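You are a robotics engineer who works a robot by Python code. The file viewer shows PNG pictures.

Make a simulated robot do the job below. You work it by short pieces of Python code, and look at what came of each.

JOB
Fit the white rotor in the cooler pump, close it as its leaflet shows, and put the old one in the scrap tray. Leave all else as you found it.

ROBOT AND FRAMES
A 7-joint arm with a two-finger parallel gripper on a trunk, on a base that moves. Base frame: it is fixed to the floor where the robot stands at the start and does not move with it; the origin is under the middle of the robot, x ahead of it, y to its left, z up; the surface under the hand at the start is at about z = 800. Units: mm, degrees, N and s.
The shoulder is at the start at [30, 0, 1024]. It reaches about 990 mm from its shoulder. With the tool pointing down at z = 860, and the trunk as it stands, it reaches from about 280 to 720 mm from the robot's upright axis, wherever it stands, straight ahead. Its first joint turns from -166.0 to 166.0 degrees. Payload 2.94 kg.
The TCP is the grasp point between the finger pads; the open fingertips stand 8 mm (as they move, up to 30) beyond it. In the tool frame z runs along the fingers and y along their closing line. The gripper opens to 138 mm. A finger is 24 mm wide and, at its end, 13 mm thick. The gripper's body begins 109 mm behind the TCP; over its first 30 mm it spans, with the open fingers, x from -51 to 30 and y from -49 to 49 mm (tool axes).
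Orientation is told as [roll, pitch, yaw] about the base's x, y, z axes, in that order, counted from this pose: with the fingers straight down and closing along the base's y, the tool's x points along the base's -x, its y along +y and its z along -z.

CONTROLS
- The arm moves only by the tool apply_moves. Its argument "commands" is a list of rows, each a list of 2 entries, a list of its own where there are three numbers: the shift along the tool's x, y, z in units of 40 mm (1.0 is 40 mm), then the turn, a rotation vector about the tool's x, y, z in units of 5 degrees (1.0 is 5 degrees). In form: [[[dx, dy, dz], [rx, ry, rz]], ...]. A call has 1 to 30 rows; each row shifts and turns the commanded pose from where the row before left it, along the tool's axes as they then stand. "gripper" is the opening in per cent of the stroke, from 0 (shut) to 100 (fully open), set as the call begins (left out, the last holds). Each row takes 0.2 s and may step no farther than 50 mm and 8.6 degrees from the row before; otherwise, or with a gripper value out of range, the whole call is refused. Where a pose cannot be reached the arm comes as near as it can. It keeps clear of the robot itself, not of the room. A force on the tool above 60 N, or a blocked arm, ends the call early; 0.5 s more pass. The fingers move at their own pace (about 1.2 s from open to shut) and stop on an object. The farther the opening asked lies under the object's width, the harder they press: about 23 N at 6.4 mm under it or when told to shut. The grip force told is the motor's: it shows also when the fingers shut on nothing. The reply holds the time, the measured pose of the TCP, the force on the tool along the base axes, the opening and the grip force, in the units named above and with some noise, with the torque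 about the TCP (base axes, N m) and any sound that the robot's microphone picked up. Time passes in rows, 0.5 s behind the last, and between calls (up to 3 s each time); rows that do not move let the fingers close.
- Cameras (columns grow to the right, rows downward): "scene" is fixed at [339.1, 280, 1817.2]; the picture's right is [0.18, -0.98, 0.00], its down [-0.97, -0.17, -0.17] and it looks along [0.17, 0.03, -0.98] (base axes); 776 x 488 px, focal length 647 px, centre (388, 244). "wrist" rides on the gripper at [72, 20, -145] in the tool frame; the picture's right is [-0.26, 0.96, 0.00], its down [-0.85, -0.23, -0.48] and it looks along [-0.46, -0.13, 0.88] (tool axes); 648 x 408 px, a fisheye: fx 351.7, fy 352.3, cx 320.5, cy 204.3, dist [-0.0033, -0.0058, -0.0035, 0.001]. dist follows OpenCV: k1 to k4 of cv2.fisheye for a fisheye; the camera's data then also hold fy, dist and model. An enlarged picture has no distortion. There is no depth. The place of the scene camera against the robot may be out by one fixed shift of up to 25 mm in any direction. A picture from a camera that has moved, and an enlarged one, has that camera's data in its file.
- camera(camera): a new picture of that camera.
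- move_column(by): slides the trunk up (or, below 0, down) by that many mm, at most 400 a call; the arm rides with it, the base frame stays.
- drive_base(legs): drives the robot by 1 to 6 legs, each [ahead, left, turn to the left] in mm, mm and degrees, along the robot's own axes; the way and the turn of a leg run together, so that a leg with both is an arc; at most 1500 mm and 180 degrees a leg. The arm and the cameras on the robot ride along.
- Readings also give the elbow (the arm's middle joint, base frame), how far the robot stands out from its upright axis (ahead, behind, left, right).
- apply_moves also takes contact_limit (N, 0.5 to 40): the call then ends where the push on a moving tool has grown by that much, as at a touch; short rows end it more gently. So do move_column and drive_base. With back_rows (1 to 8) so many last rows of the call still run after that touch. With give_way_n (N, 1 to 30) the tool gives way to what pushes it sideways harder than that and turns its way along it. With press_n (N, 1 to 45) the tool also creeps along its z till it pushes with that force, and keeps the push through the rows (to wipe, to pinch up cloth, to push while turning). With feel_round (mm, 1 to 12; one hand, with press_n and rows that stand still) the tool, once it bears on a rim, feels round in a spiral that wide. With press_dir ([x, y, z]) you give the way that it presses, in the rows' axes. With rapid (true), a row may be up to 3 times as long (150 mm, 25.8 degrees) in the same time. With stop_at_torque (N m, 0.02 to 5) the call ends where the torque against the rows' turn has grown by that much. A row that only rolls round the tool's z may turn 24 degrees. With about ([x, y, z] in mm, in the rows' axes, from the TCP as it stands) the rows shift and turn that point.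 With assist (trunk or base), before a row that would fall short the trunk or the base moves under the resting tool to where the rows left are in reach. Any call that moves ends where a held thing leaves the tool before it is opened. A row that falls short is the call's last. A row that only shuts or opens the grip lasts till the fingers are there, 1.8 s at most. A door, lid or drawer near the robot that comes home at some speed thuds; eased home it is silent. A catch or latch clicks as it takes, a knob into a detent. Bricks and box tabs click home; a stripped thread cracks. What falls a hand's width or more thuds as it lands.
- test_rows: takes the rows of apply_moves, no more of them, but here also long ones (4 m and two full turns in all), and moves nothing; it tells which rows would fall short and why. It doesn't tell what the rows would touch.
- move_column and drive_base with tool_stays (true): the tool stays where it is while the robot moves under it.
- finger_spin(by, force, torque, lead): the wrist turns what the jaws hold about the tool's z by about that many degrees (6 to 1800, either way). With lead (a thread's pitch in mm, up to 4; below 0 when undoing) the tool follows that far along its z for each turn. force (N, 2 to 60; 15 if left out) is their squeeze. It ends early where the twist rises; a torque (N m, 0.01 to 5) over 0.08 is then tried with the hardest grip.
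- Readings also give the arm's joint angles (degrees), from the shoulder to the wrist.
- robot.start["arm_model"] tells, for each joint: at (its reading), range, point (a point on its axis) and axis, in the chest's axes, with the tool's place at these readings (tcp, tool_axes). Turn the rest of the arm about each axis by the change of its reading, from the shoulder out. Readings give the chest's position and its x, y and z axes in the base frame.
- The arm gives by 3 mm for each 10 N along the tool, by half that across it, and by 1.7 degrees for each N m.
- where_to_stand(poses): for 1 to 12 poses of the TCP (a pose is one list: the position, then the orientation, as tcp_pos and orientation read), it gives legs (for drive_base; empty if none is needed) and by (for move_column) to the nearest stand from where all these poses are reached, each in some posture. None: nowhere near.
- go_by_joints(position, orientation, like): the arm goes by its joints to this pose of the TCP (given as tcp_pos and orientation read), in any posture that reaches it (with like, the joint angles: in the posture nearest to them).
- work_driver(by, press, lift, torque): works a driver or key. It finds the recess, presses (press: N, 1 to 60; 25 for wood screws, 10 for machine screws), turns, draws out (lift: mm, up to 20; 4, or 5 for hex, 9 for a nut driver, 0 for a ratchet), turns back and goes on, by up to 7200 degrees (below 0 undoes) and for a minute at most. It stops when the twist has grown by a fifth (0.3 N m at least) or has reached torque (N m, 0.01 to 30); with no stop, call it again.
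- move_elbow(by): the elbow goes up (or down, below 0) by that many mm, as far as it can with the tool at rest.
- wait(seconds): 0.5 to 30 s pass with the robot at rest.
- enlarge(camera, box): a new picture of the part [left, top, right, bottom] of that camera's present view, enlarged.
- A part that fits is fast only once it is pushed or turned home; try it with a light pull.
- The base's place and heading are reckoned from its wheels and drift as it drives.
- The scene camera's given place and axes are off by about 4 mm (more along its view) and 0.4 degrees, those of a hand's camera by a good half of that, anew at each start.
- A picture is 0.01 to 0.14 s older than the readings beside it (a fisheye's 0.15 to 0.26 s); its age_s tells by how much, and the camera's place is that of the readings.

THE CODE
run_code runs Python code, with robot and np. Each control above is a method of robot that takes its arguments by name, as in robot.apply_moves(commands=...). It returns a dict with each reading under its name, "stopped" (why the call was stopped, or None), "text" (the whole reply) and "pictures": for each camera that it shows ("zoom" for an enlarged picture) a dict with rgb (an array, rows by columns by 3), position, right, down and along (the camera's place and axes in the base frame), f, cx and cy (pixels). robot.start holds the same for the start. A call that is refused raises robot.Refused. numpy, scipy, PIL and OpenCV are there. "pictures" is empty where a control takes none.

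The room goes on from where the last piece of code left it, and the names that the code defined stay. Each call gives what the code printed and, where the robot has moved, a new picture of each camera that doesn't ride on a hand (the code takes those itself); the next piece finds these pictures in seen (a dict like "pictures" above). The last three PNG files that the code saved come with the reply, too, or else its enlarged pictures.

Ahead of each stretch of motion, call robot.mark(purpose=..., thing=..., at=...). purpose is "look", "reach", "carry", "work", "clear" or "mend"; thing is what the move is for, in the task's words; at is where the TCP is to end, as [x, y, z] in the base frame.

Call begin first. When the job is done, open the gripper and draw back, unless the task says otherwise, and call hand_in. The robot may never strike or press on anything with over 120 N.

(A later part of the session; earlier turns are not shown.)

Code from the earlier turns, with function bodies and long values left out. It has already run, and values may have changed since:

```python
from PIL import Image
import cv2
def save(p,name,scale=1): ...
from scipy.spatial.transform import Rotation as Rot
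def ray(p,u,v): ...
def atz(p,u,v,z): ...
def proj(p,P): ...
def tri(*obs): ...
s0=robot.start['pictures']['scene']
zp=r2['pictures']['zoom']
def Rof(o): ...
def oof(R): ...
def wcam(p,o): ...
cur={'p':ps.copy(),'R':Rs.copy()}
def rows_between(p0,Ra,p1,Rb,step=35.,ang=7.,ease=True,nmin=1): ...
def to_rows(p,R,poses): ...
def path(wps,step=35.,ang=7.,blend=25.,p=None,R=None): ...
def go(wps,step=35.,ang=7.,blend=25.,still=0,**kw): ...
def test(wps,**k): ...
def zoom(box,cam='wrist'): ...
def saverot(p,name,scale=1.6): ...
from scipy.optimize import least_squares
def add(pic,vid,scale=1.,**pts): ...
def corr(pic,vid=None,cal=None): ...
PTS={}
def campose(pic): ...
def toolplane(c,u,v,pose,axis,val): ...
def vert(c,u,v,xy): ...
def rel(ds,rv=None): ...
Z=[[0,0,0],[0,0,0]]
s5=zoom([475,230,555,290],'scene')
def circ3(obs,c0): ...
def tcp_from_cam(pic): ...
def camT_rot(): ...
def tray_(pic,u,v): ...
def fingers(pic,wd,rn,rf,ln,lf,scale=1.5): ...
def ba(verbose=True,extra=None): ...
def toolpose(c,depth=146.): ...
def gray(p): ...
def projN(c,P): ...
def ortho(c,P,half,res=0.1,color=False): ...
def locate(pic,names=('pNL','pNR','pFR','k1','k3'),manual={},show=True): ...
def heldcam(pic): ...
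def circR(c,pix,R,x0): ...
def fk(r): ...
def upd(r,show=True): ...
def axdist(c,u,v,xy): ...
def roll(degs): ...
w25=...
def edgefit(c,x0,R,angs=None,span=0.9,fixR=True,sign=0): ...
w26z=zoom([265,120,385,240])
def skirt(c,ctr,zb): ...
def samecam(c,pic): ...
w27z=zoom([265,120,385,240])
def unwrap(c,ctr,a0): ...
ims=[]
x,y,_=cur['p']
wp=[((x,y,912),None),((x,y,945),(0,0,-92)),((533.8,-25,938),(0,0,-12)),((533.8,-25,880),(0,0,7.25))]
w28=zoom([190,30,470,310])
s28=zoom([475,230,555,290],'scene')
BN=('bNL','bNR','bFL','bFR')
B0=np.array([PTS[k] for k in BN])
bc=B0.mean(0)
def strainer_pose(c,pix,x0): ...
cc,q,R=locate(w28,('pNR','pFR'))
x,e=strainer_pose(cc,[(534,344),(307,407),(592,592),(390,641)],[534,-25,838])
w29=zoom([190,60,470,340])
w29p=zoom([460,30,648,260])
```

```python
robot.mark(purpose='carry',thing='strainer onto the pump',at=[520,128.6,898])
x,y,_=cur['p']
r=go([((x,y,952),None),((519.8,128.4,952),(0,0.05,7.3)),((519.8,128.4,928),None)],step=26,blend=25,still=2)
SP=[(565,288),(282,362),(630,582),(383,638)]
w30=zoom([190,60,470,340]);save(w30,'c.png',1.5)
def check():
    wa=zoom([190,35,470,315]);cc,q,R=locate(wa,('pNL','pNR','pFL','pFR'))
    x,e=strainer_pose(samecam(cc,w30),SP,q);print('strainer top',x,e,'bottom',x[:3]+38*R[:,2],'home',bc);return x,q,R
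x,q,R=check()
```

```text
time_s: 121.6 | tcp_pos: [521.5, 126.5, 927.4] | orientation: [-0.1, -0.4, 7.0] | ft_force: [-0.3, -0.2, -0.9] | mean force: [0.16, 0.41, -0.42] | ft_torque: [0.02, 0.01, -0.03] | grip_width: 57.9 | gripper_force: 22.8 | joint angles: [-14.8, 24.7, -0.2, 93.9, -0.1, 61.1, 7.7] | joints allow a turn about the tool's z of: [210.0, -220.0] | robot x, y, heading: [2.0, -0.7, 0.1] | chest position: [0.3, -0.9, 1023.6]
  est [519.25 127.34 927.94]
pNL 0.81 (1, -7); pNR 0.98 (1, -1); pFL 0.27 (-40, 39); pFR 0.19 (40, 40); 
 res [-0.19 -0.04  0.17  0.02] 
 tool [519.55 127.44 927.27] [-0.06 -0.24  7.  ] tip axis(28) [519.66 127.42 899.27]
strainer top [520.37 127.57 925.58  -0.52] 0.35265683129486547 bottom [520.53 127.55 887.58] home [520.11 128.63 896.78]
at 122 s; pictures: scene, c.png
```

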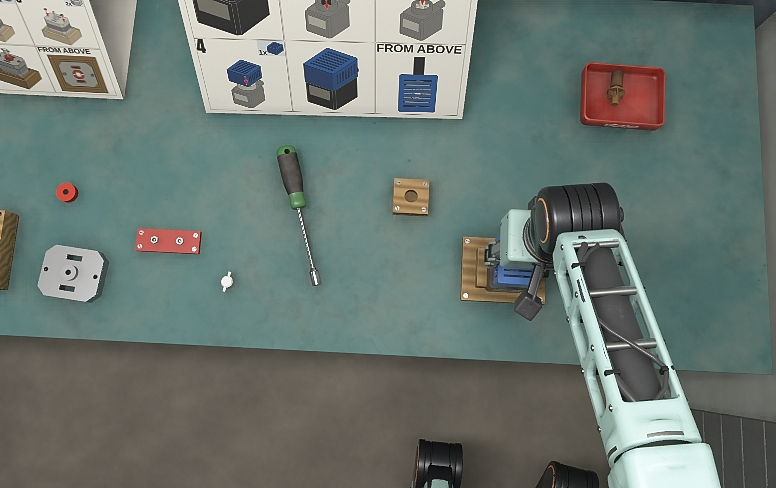

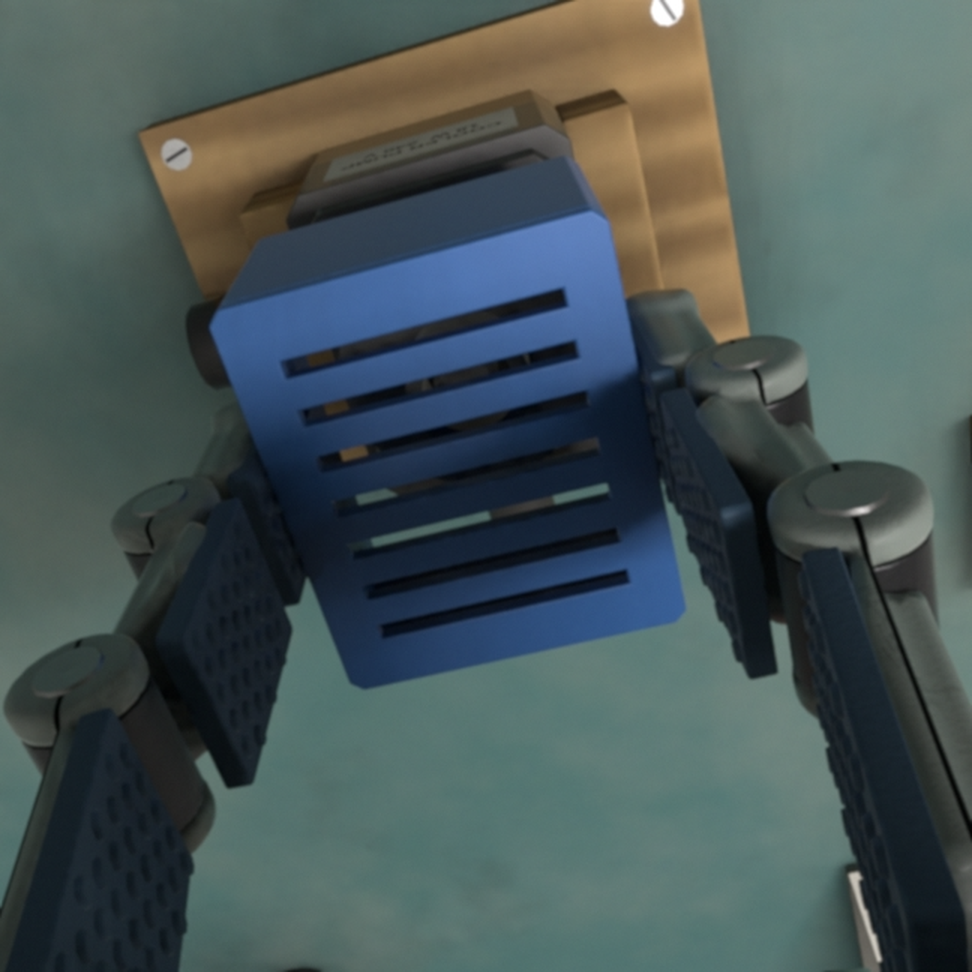

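```python
rows=rel([(-0.3,0.5,-2),(-0.3,0.4,-3),(0,0,-4),(0,0,-4),(0,0,-4),(0,0,-2)])
rows[0][1]=[0,0.02,-0.03];rows[1][1]=[0,0.0,-0.03]
r=upd(robot.apply_moves(commands=rows+[Z,Z],contact_limit=4))
x,q,R=check()
```

```text
time_s: 123.4 | tcp_pos: [518.8, 130.0, 909.8] | orientation: [-0.2, 0.1, 7.6] | ft_force: [-0.3, -1.3, -0.9] | mean force: [0.07, -0.16, 0.1] | ft_torque: [-0.02, 0.02, -0.02] | grip_width: 57.9 | gripper_force: 22.7 | joint angles: [-14.9, 26.1, 0.0, 94.9, -0.1, 59.1, 7.4] | joints allow a turn about the tool's z of: [210.0, -220.0] | robot x, y, heading: [2.0, -0.7, 0.1] | chest position: [0.3, -0.9, 1023.6]
  est [518.24 129.8  909.97]
pNL 0.82 (0, 15); pNR 0.99 (1, 12); pFL 0.27 (14, 21); pFR 0.26 (-3, 40); 
 res [ 0.1  -0.08 -0.04  0.09] 
 tool [517.93 129.21 909.22] [-0.09  0.14  7.54] tip axis(28) [517.86 129.15 881.22]
strainer top [518.84 129.33 907.29   0.05] 0.27292968523747163 bottom [518.75 129.26 869.29] home [520.11 128.63 896.78]
at 123 s; pictures: scene, 179_zoom.png
```

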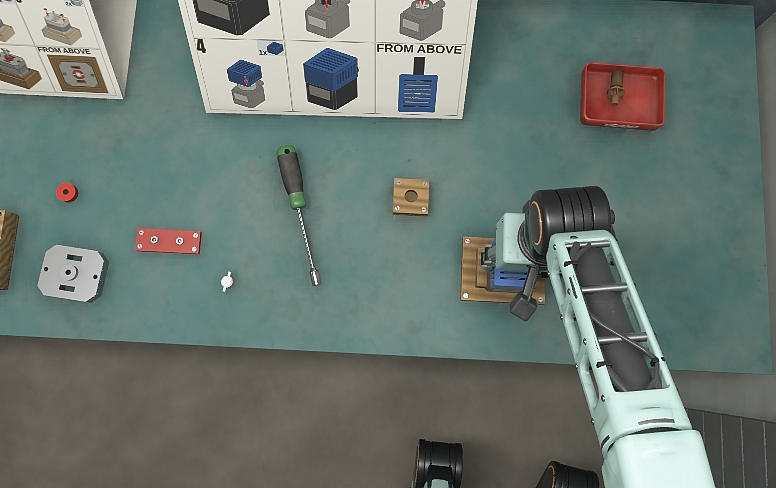

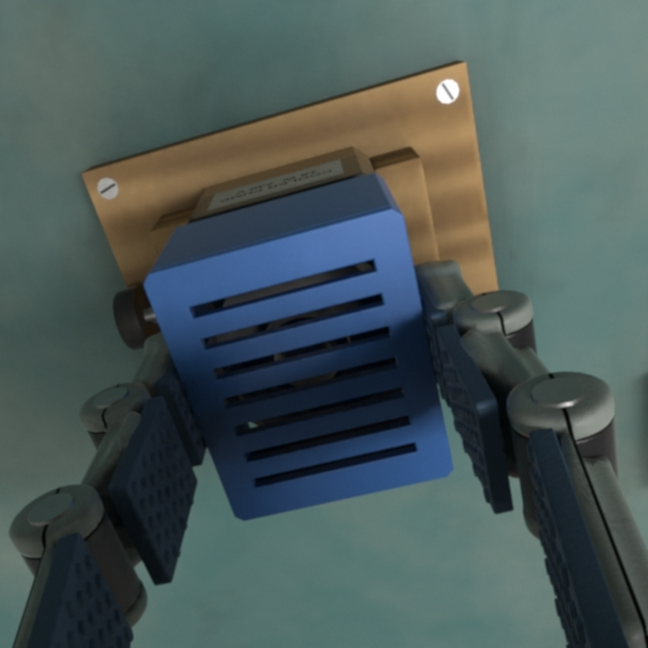

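```python
robot.mark(purpose='work',thing='strainer: click it on',at=[519.3,128.6,898.5])
r=upd(robot.apply_moves(commands=rel([(0.6,-0.3,-1),(0.4,-0.15,-1)]+[(0,0,-1)]*10),contact_limit=4))
x,q,R=check()
```

```text
time_s: 125.3 | tcp_pos: [519.9, 128.5, 904.3] | orientation: [-0.2, 0.1, 7.6] | ft_force: [0.1, 0.1, -0.2] | ft_torque: [0.01, 0.0, 0.01] | grip_width: 57.9 | gripper_force: 23.0 | joint angles: [-14.7, 26.5, 0.0, 95.1, -0.1, 58.4, 7.3] | joints allow a turn about the tool's z of: [210.0, -220.0] | robot x, y, heading: [2.0, -0.7, 0.1] | chest position: [0.3, -0.9, 1023.6] | stopped in row 7: the force on the tool changed by as much as was asked; the commanded pose now lies on the row's line, as far along as the tool got
  est [519.68 128.36 905.33]
pNL 0.81 (-1, -2); pNR 0.98 (0, -3); pFL 0.28 (24, 24); pFR 0.28 (21, 23); 
 res [-0.   -0.09 -0.01  0.1 ] 
 tool [518.78 128.08 904.41] [-0.05  0.1   7.56] tip axis(28) [518.73 128.05 876.41]
strainer top [519.68 128.21 902.49   0.07] 0.24613775388797876 bottom [519.62 128.16 864.49] home [520.11 128.63 896.78]
at 125 s; pictures: scene, 182_zoom.png
```

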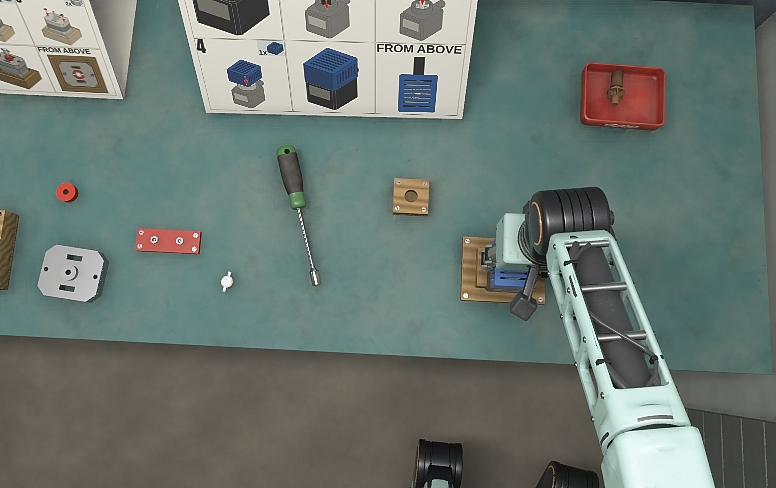

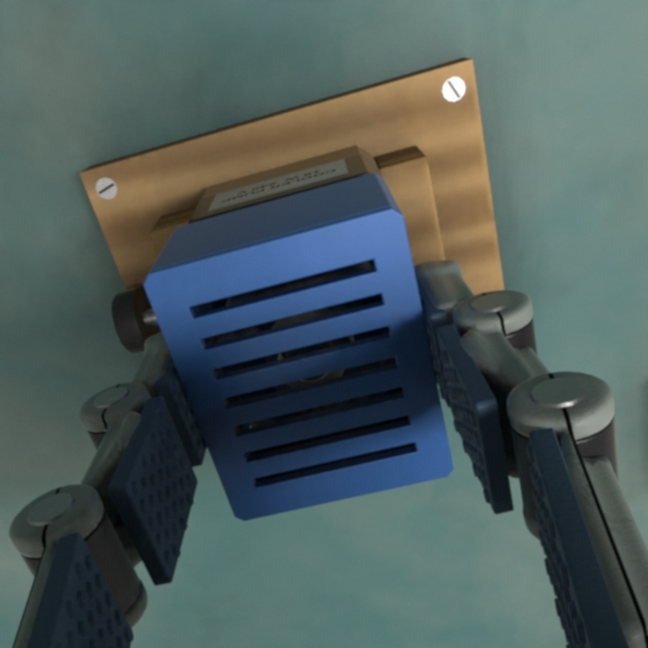

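```python
r=upd(robot.apply_moves(commands=rel([(0.5,0.55,0),(0,0,0)]+[(0,0,-1)]*8),contact_limit=6))
x,q,R=check()
```

```text
time_s: 128.0 | tcp_pos: [520.0, 128.3, 898.4] | orientation: [0.1, 0.1, 7.5] | ft_force: [0.1, 0.7, -2.6] | ft_torque: [0.11, 0.01, -0.01] | grip_width: 57.9 | gripper_force: 22.8 | joint angles: [-14.6, 27.0, 0.1, 95.4, 0.1, 57.7, 7.1] | joints allow a turn about the tool's z of: [210.0, -220.0] | robot x, y, heading: [2.0, -0.7, 0.1] | chest position: [0.4, -0.8, 1023.5] | heard: snap | stopped in row 10: the force on the tool changed by as much as was asked; the commanded pose now lies on the row's line, as far along as the tool got
  est [519.59 129.24 899.15]
pNL 0.82 (5, 6); pNR 0.99 (7, 3); pFL 0.2 (-37, -32); pFR 0.28 (-17, -2); 
 res [ 0.04 -0.15 -0.01  0.21] 
 tool [519.44 128.72 897.97] [0.06 0.15 7.51] tip axis(28) [519.36 128.74 869.97]
strainer top [520.36 128.86 896.01  -0.01] 0.23285203260118692 bottom [520.25 128.88 858.01] home [520.11 128.63 896.78]
at 128 s; pictures: scene, 185_zoom.png
```

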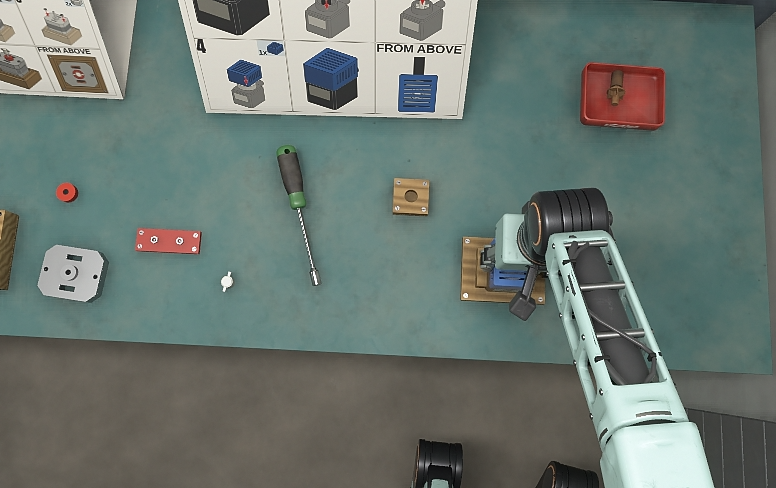

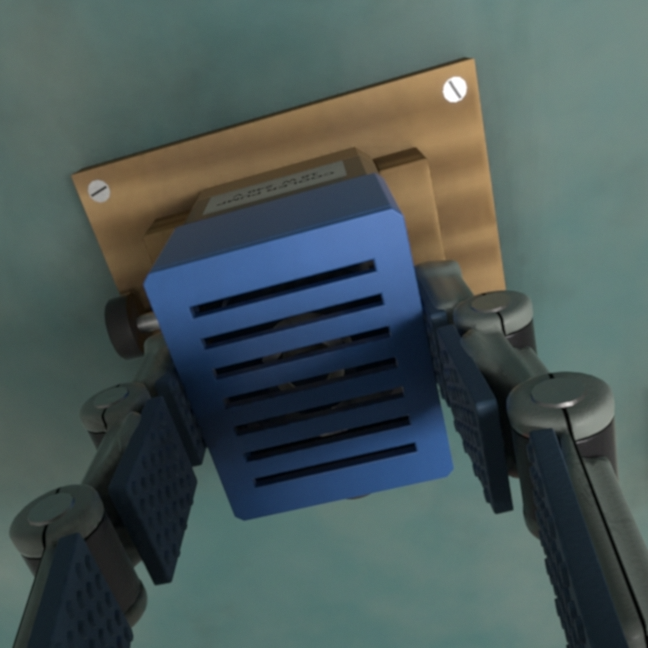

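```python
robot.mark(purpose='work',thing='strainer: press home and check with a light pull',at=[519.4,128.7,898.3])
r=upd(robot.apply_moves(commands=rel([(0,0,-1.3)]*3)+[Z,Z]))
r=upd(robot.apply_moves(commands=rel([(0,0,1.6),(0,0,1.6),(0,0,1.1)])+[Z,Z,Z]))
x,q,R=check()
```

```text
time_s: 129.1 | tcp_pos: [520.0, 128.3, 898.4] | orientation: [0.1, 0.1, 7.5] | ft_force: [0.0, 0.2, 8.7] | mean force: [-1.54, 0.56, 8.1] | ft_torque: [0.1, 0.12, 0.02] | grip_width: 57.9 | gripper_force: 22.6 | joint angles: [-14.6, 27.2, 0.1, 95.3, 0.1, 57.7, 7.1] | joints allow a turn about the tool's z of: [210.0, -220.0] | robot x, y, heading: [2.0, -0.7, 0.1] | chest position: [-1.2, 0.5, 1023.1]
  est [518.29 130.62 897.53]
time_s: 130.4 | tcp_pos: [520.0, 128.3, 898.4] | orientation: [0.1, 0.1, 7.5] | ft_force: [0.0, 0.4, -1.1] | mean force: [0.19, 0.5, 0.17] | ft_torque: [0.13, 0.01, 0.0] | grip_width: 57.9 | gripper_force: 22.4 | joint angles: [-14.6, 27.1, 0.1, 95.4, 0.0, 57.7, 7.2] | joints allow a turn about the tool's z of: [210.0, -220.0] | robot x, y, heading: [2.0, -0.7, 0.1] | chest position: [0.3, -0.2, 1023.8]
  est [519.38 129.4  898.57]
pNL 0.81 (5, 7); pNR 0.99 (7, 3); pFL 0.24 (-13, 34); pFR 0.29 (-17, -1); 
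 res [ 0.07 -0.14 -0.03  0.21] 
 tool [519.44 128.74 898.06] [0.05 0.14 7.5 ] tip axis(28) [519.37 128.76 870.06]
strainer top [520.36 128.87 896.1   -0.01] 0.2313682412277842 bottom [520.26 128.89 858.1 ] home [520.11 128.63 896.78]
at 130 s; pictures: scene, 189_zoom.png
```

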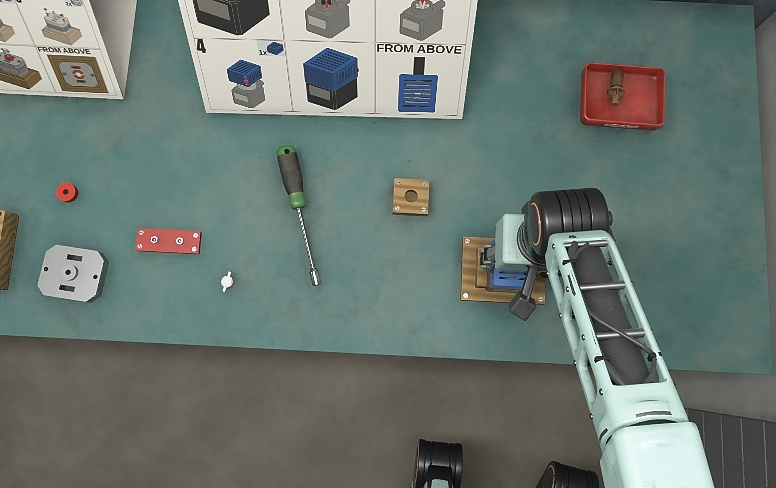

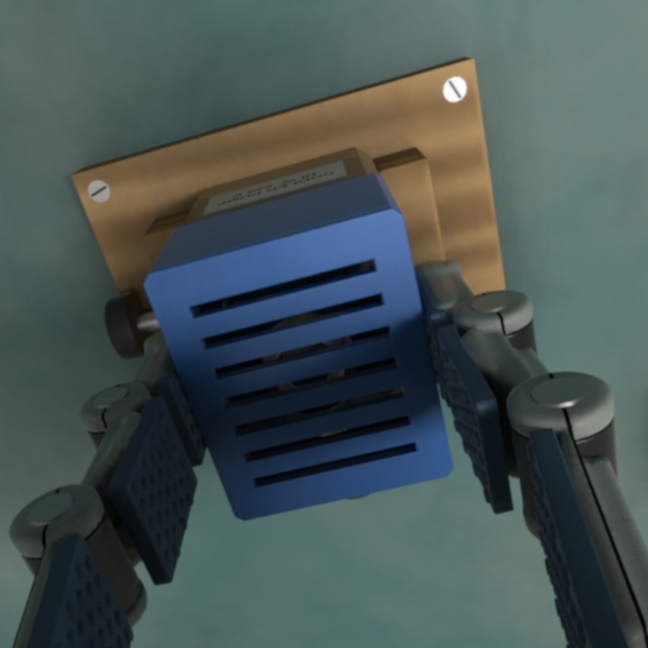

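```python
r=upd(robot.apply_moves(commands=rel([(0,0,0.8),(0,0,0.7)])+[Z,Z,Z,Z]))
x,q,R=check()
```

```text
time_s: 131.7 | tcp_pos: [520.0, 128.3, 898.4] | orientation: [0.1, 0.1, 7.5] | ft_force: [-0.9, 0.2, -5.3] | mean force: [-0.18, 0.03, -5.36] | ft_torque: [0.12, -0.02, 0.05] | grip_width: 57.9 | gripper_force: 22.9 | joint angles: [-14.6, 27.0, 0.1, 95.5, 0.0, 57.7, 7.2] | joints allow a turn about the tool's z of: [210.0, -220.0] | robot x, y, heading: [2.0, -0.7, 0.1] | chest position: [0.6, -0.1, 1023.7]
  est [519.16 129.36 898.8 ]
pNL 0.82 (5, 6); pNR 0.98 (7, 3); pFL 0.2 (-35, -31); pFR 0.28 (-27, -8); 
 res [ 0.04 -0.15 -0.01  0.21] 
 tool [519.42 128.77 897.97] [0.04 0.16 7.5 ] tip axis(28) [519.35 128.78 869.97]
strainer top [520.35 128.9  896.    -0.01] 0.24004550114418066 bottom [520.24 128.92 858.  ] home [520.11 128.63 896.78]
at 132 s; pictures: scene, 192_zoom.png
```

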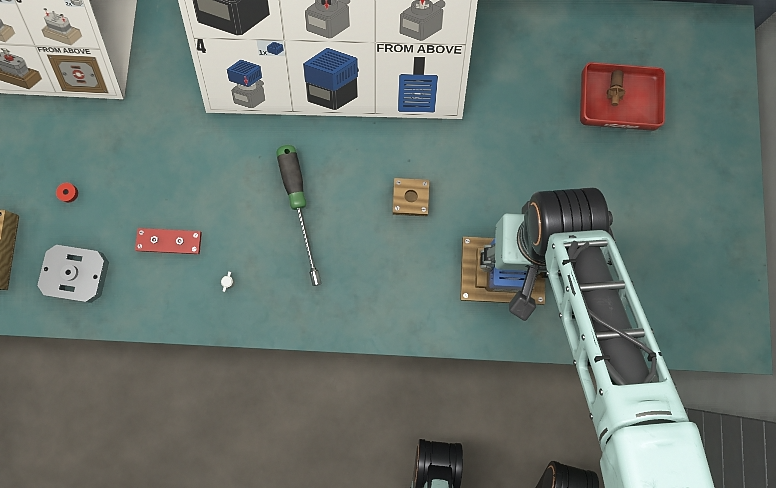

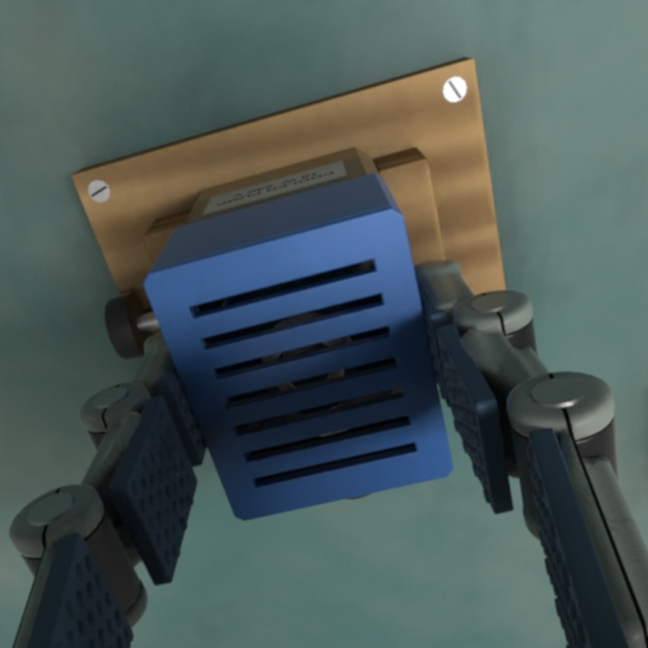

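```python
robot.mark(purpose='clear',thing='strainer of the cooler pump',at=[440,20,1000])
r=upd(robot.apply_moves(commands=[Z],gripper=70))
x,y,_=cur['p']
r=go([((x,y,975),None),((440,20,1000),None)],step=30,blend=30)
f1=zoom([445,210,575,315],'scene');f2=zoom([560,45,690,145],'scene')
Image.fromarray(np.hstack([zp['rgb'],f1['rgb']]).astype(np.uint8)).save('a.png');save(f2,'b.png')
sf=robot.camera(camera='scene')['pictures']['scene']
Image.fromarray(np.clip(np.abs(sf['rgb'].astype(int)-s0['rgb'].astype(int))*3,0,255).astype(np.uint8)).save('c.png')
```

```text
time_s: 132.9 | tcp_pos: [520.2, 128.4, 898.5] | orientation: [0.1, 0.1, 7.5] | ft_force: [-1.2, 0.2, 0.8] | mean force: [-0.22, -0.16, -0.32] | ft_torque: [-0.02, 0.0, 0.04] | grip_width: 96.9 | gripper_force: 0.0 | joint angles: [-14.6, 27.1, 0.1, 95.4, 0.0, 57.7, 7.2] | joints allow a turn about the tool's z of: [210.0, -220.0] | robot x, y, heading: [2.0, -0.7, 0.1] | chest position: [0.3, -0.2, 1023.8]
  est [519.38 129.4  898.57]
time_s: 135.4 | tcp_pos: [440.7, 18.3, 1002.5] | orientation: [0.1, 0.1, 7.5] | ft_force: [-0.2, -0.3, -0.4] | ft_torque: [0.02, 0.02, 0.0] | grip_width: 96.9 | gripper_force: 0.0 | joint angles: [-5.9, 6.6, -3.7, 106.1, 0.6, 67.4, -5.5] | joints allow a turn about the tool's z of: [180.0, -170.0] | robot x, y, heading: [2.0, -0.7, 0.1] | chest position: [0.4, -0.2, 1023.8]
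  est [ 439.59   19.13 1003.15]
at 135 s; pictures: scene, a.png, b.png, c.png
```

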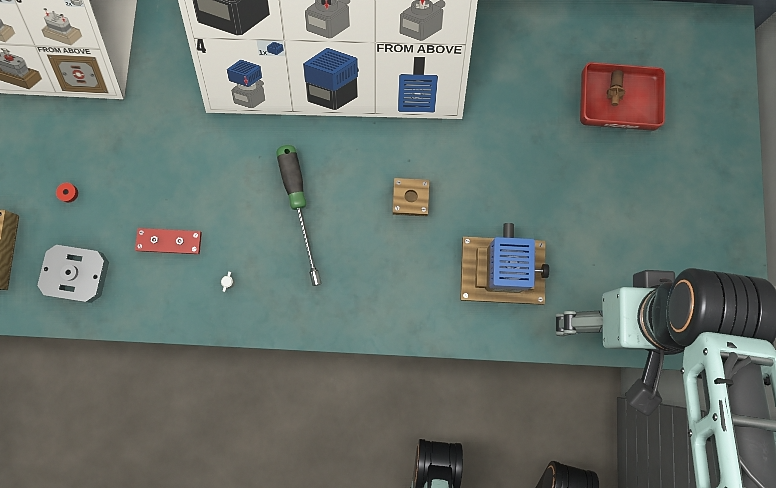

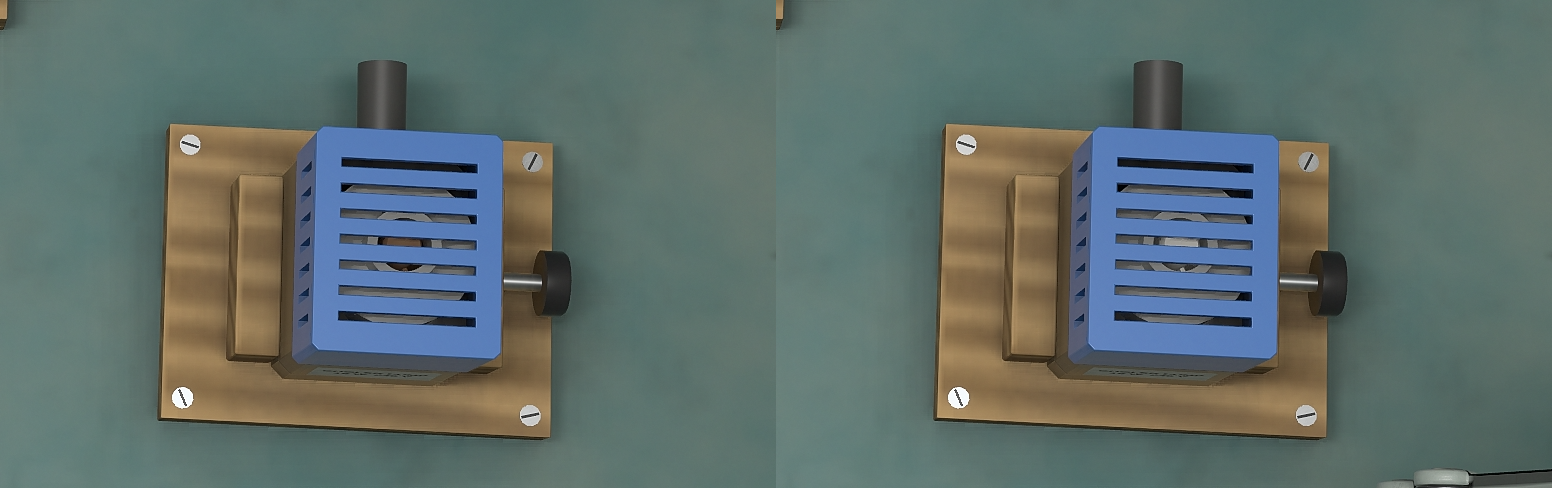

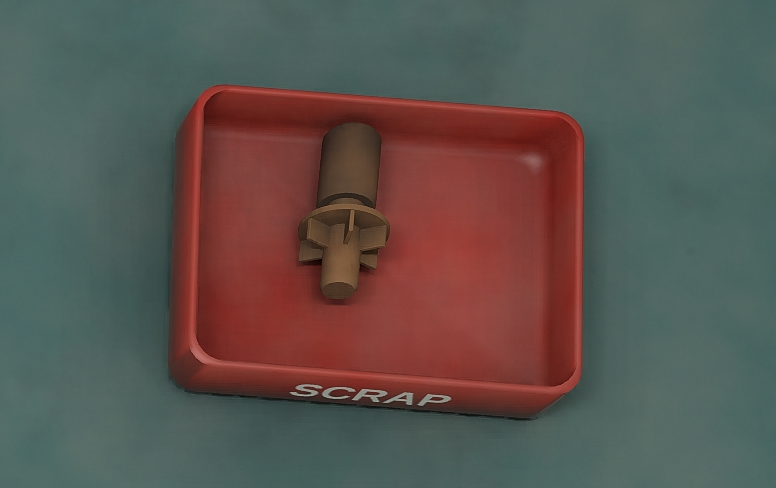

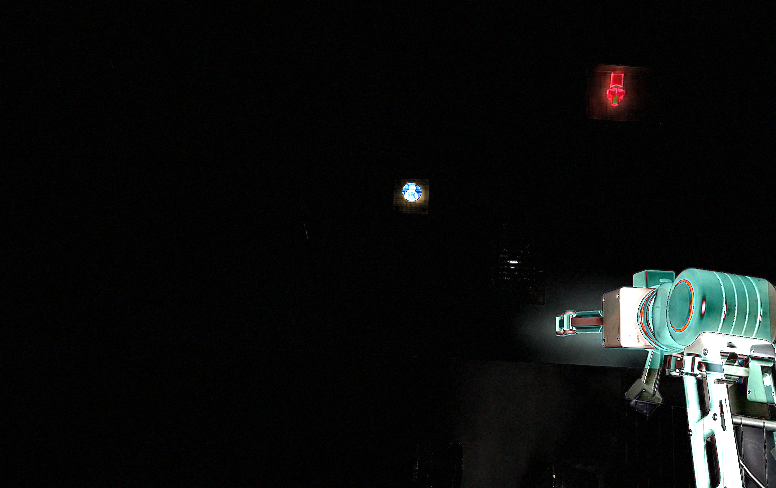

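Request:
hand_in()

```text
Handed in.
```

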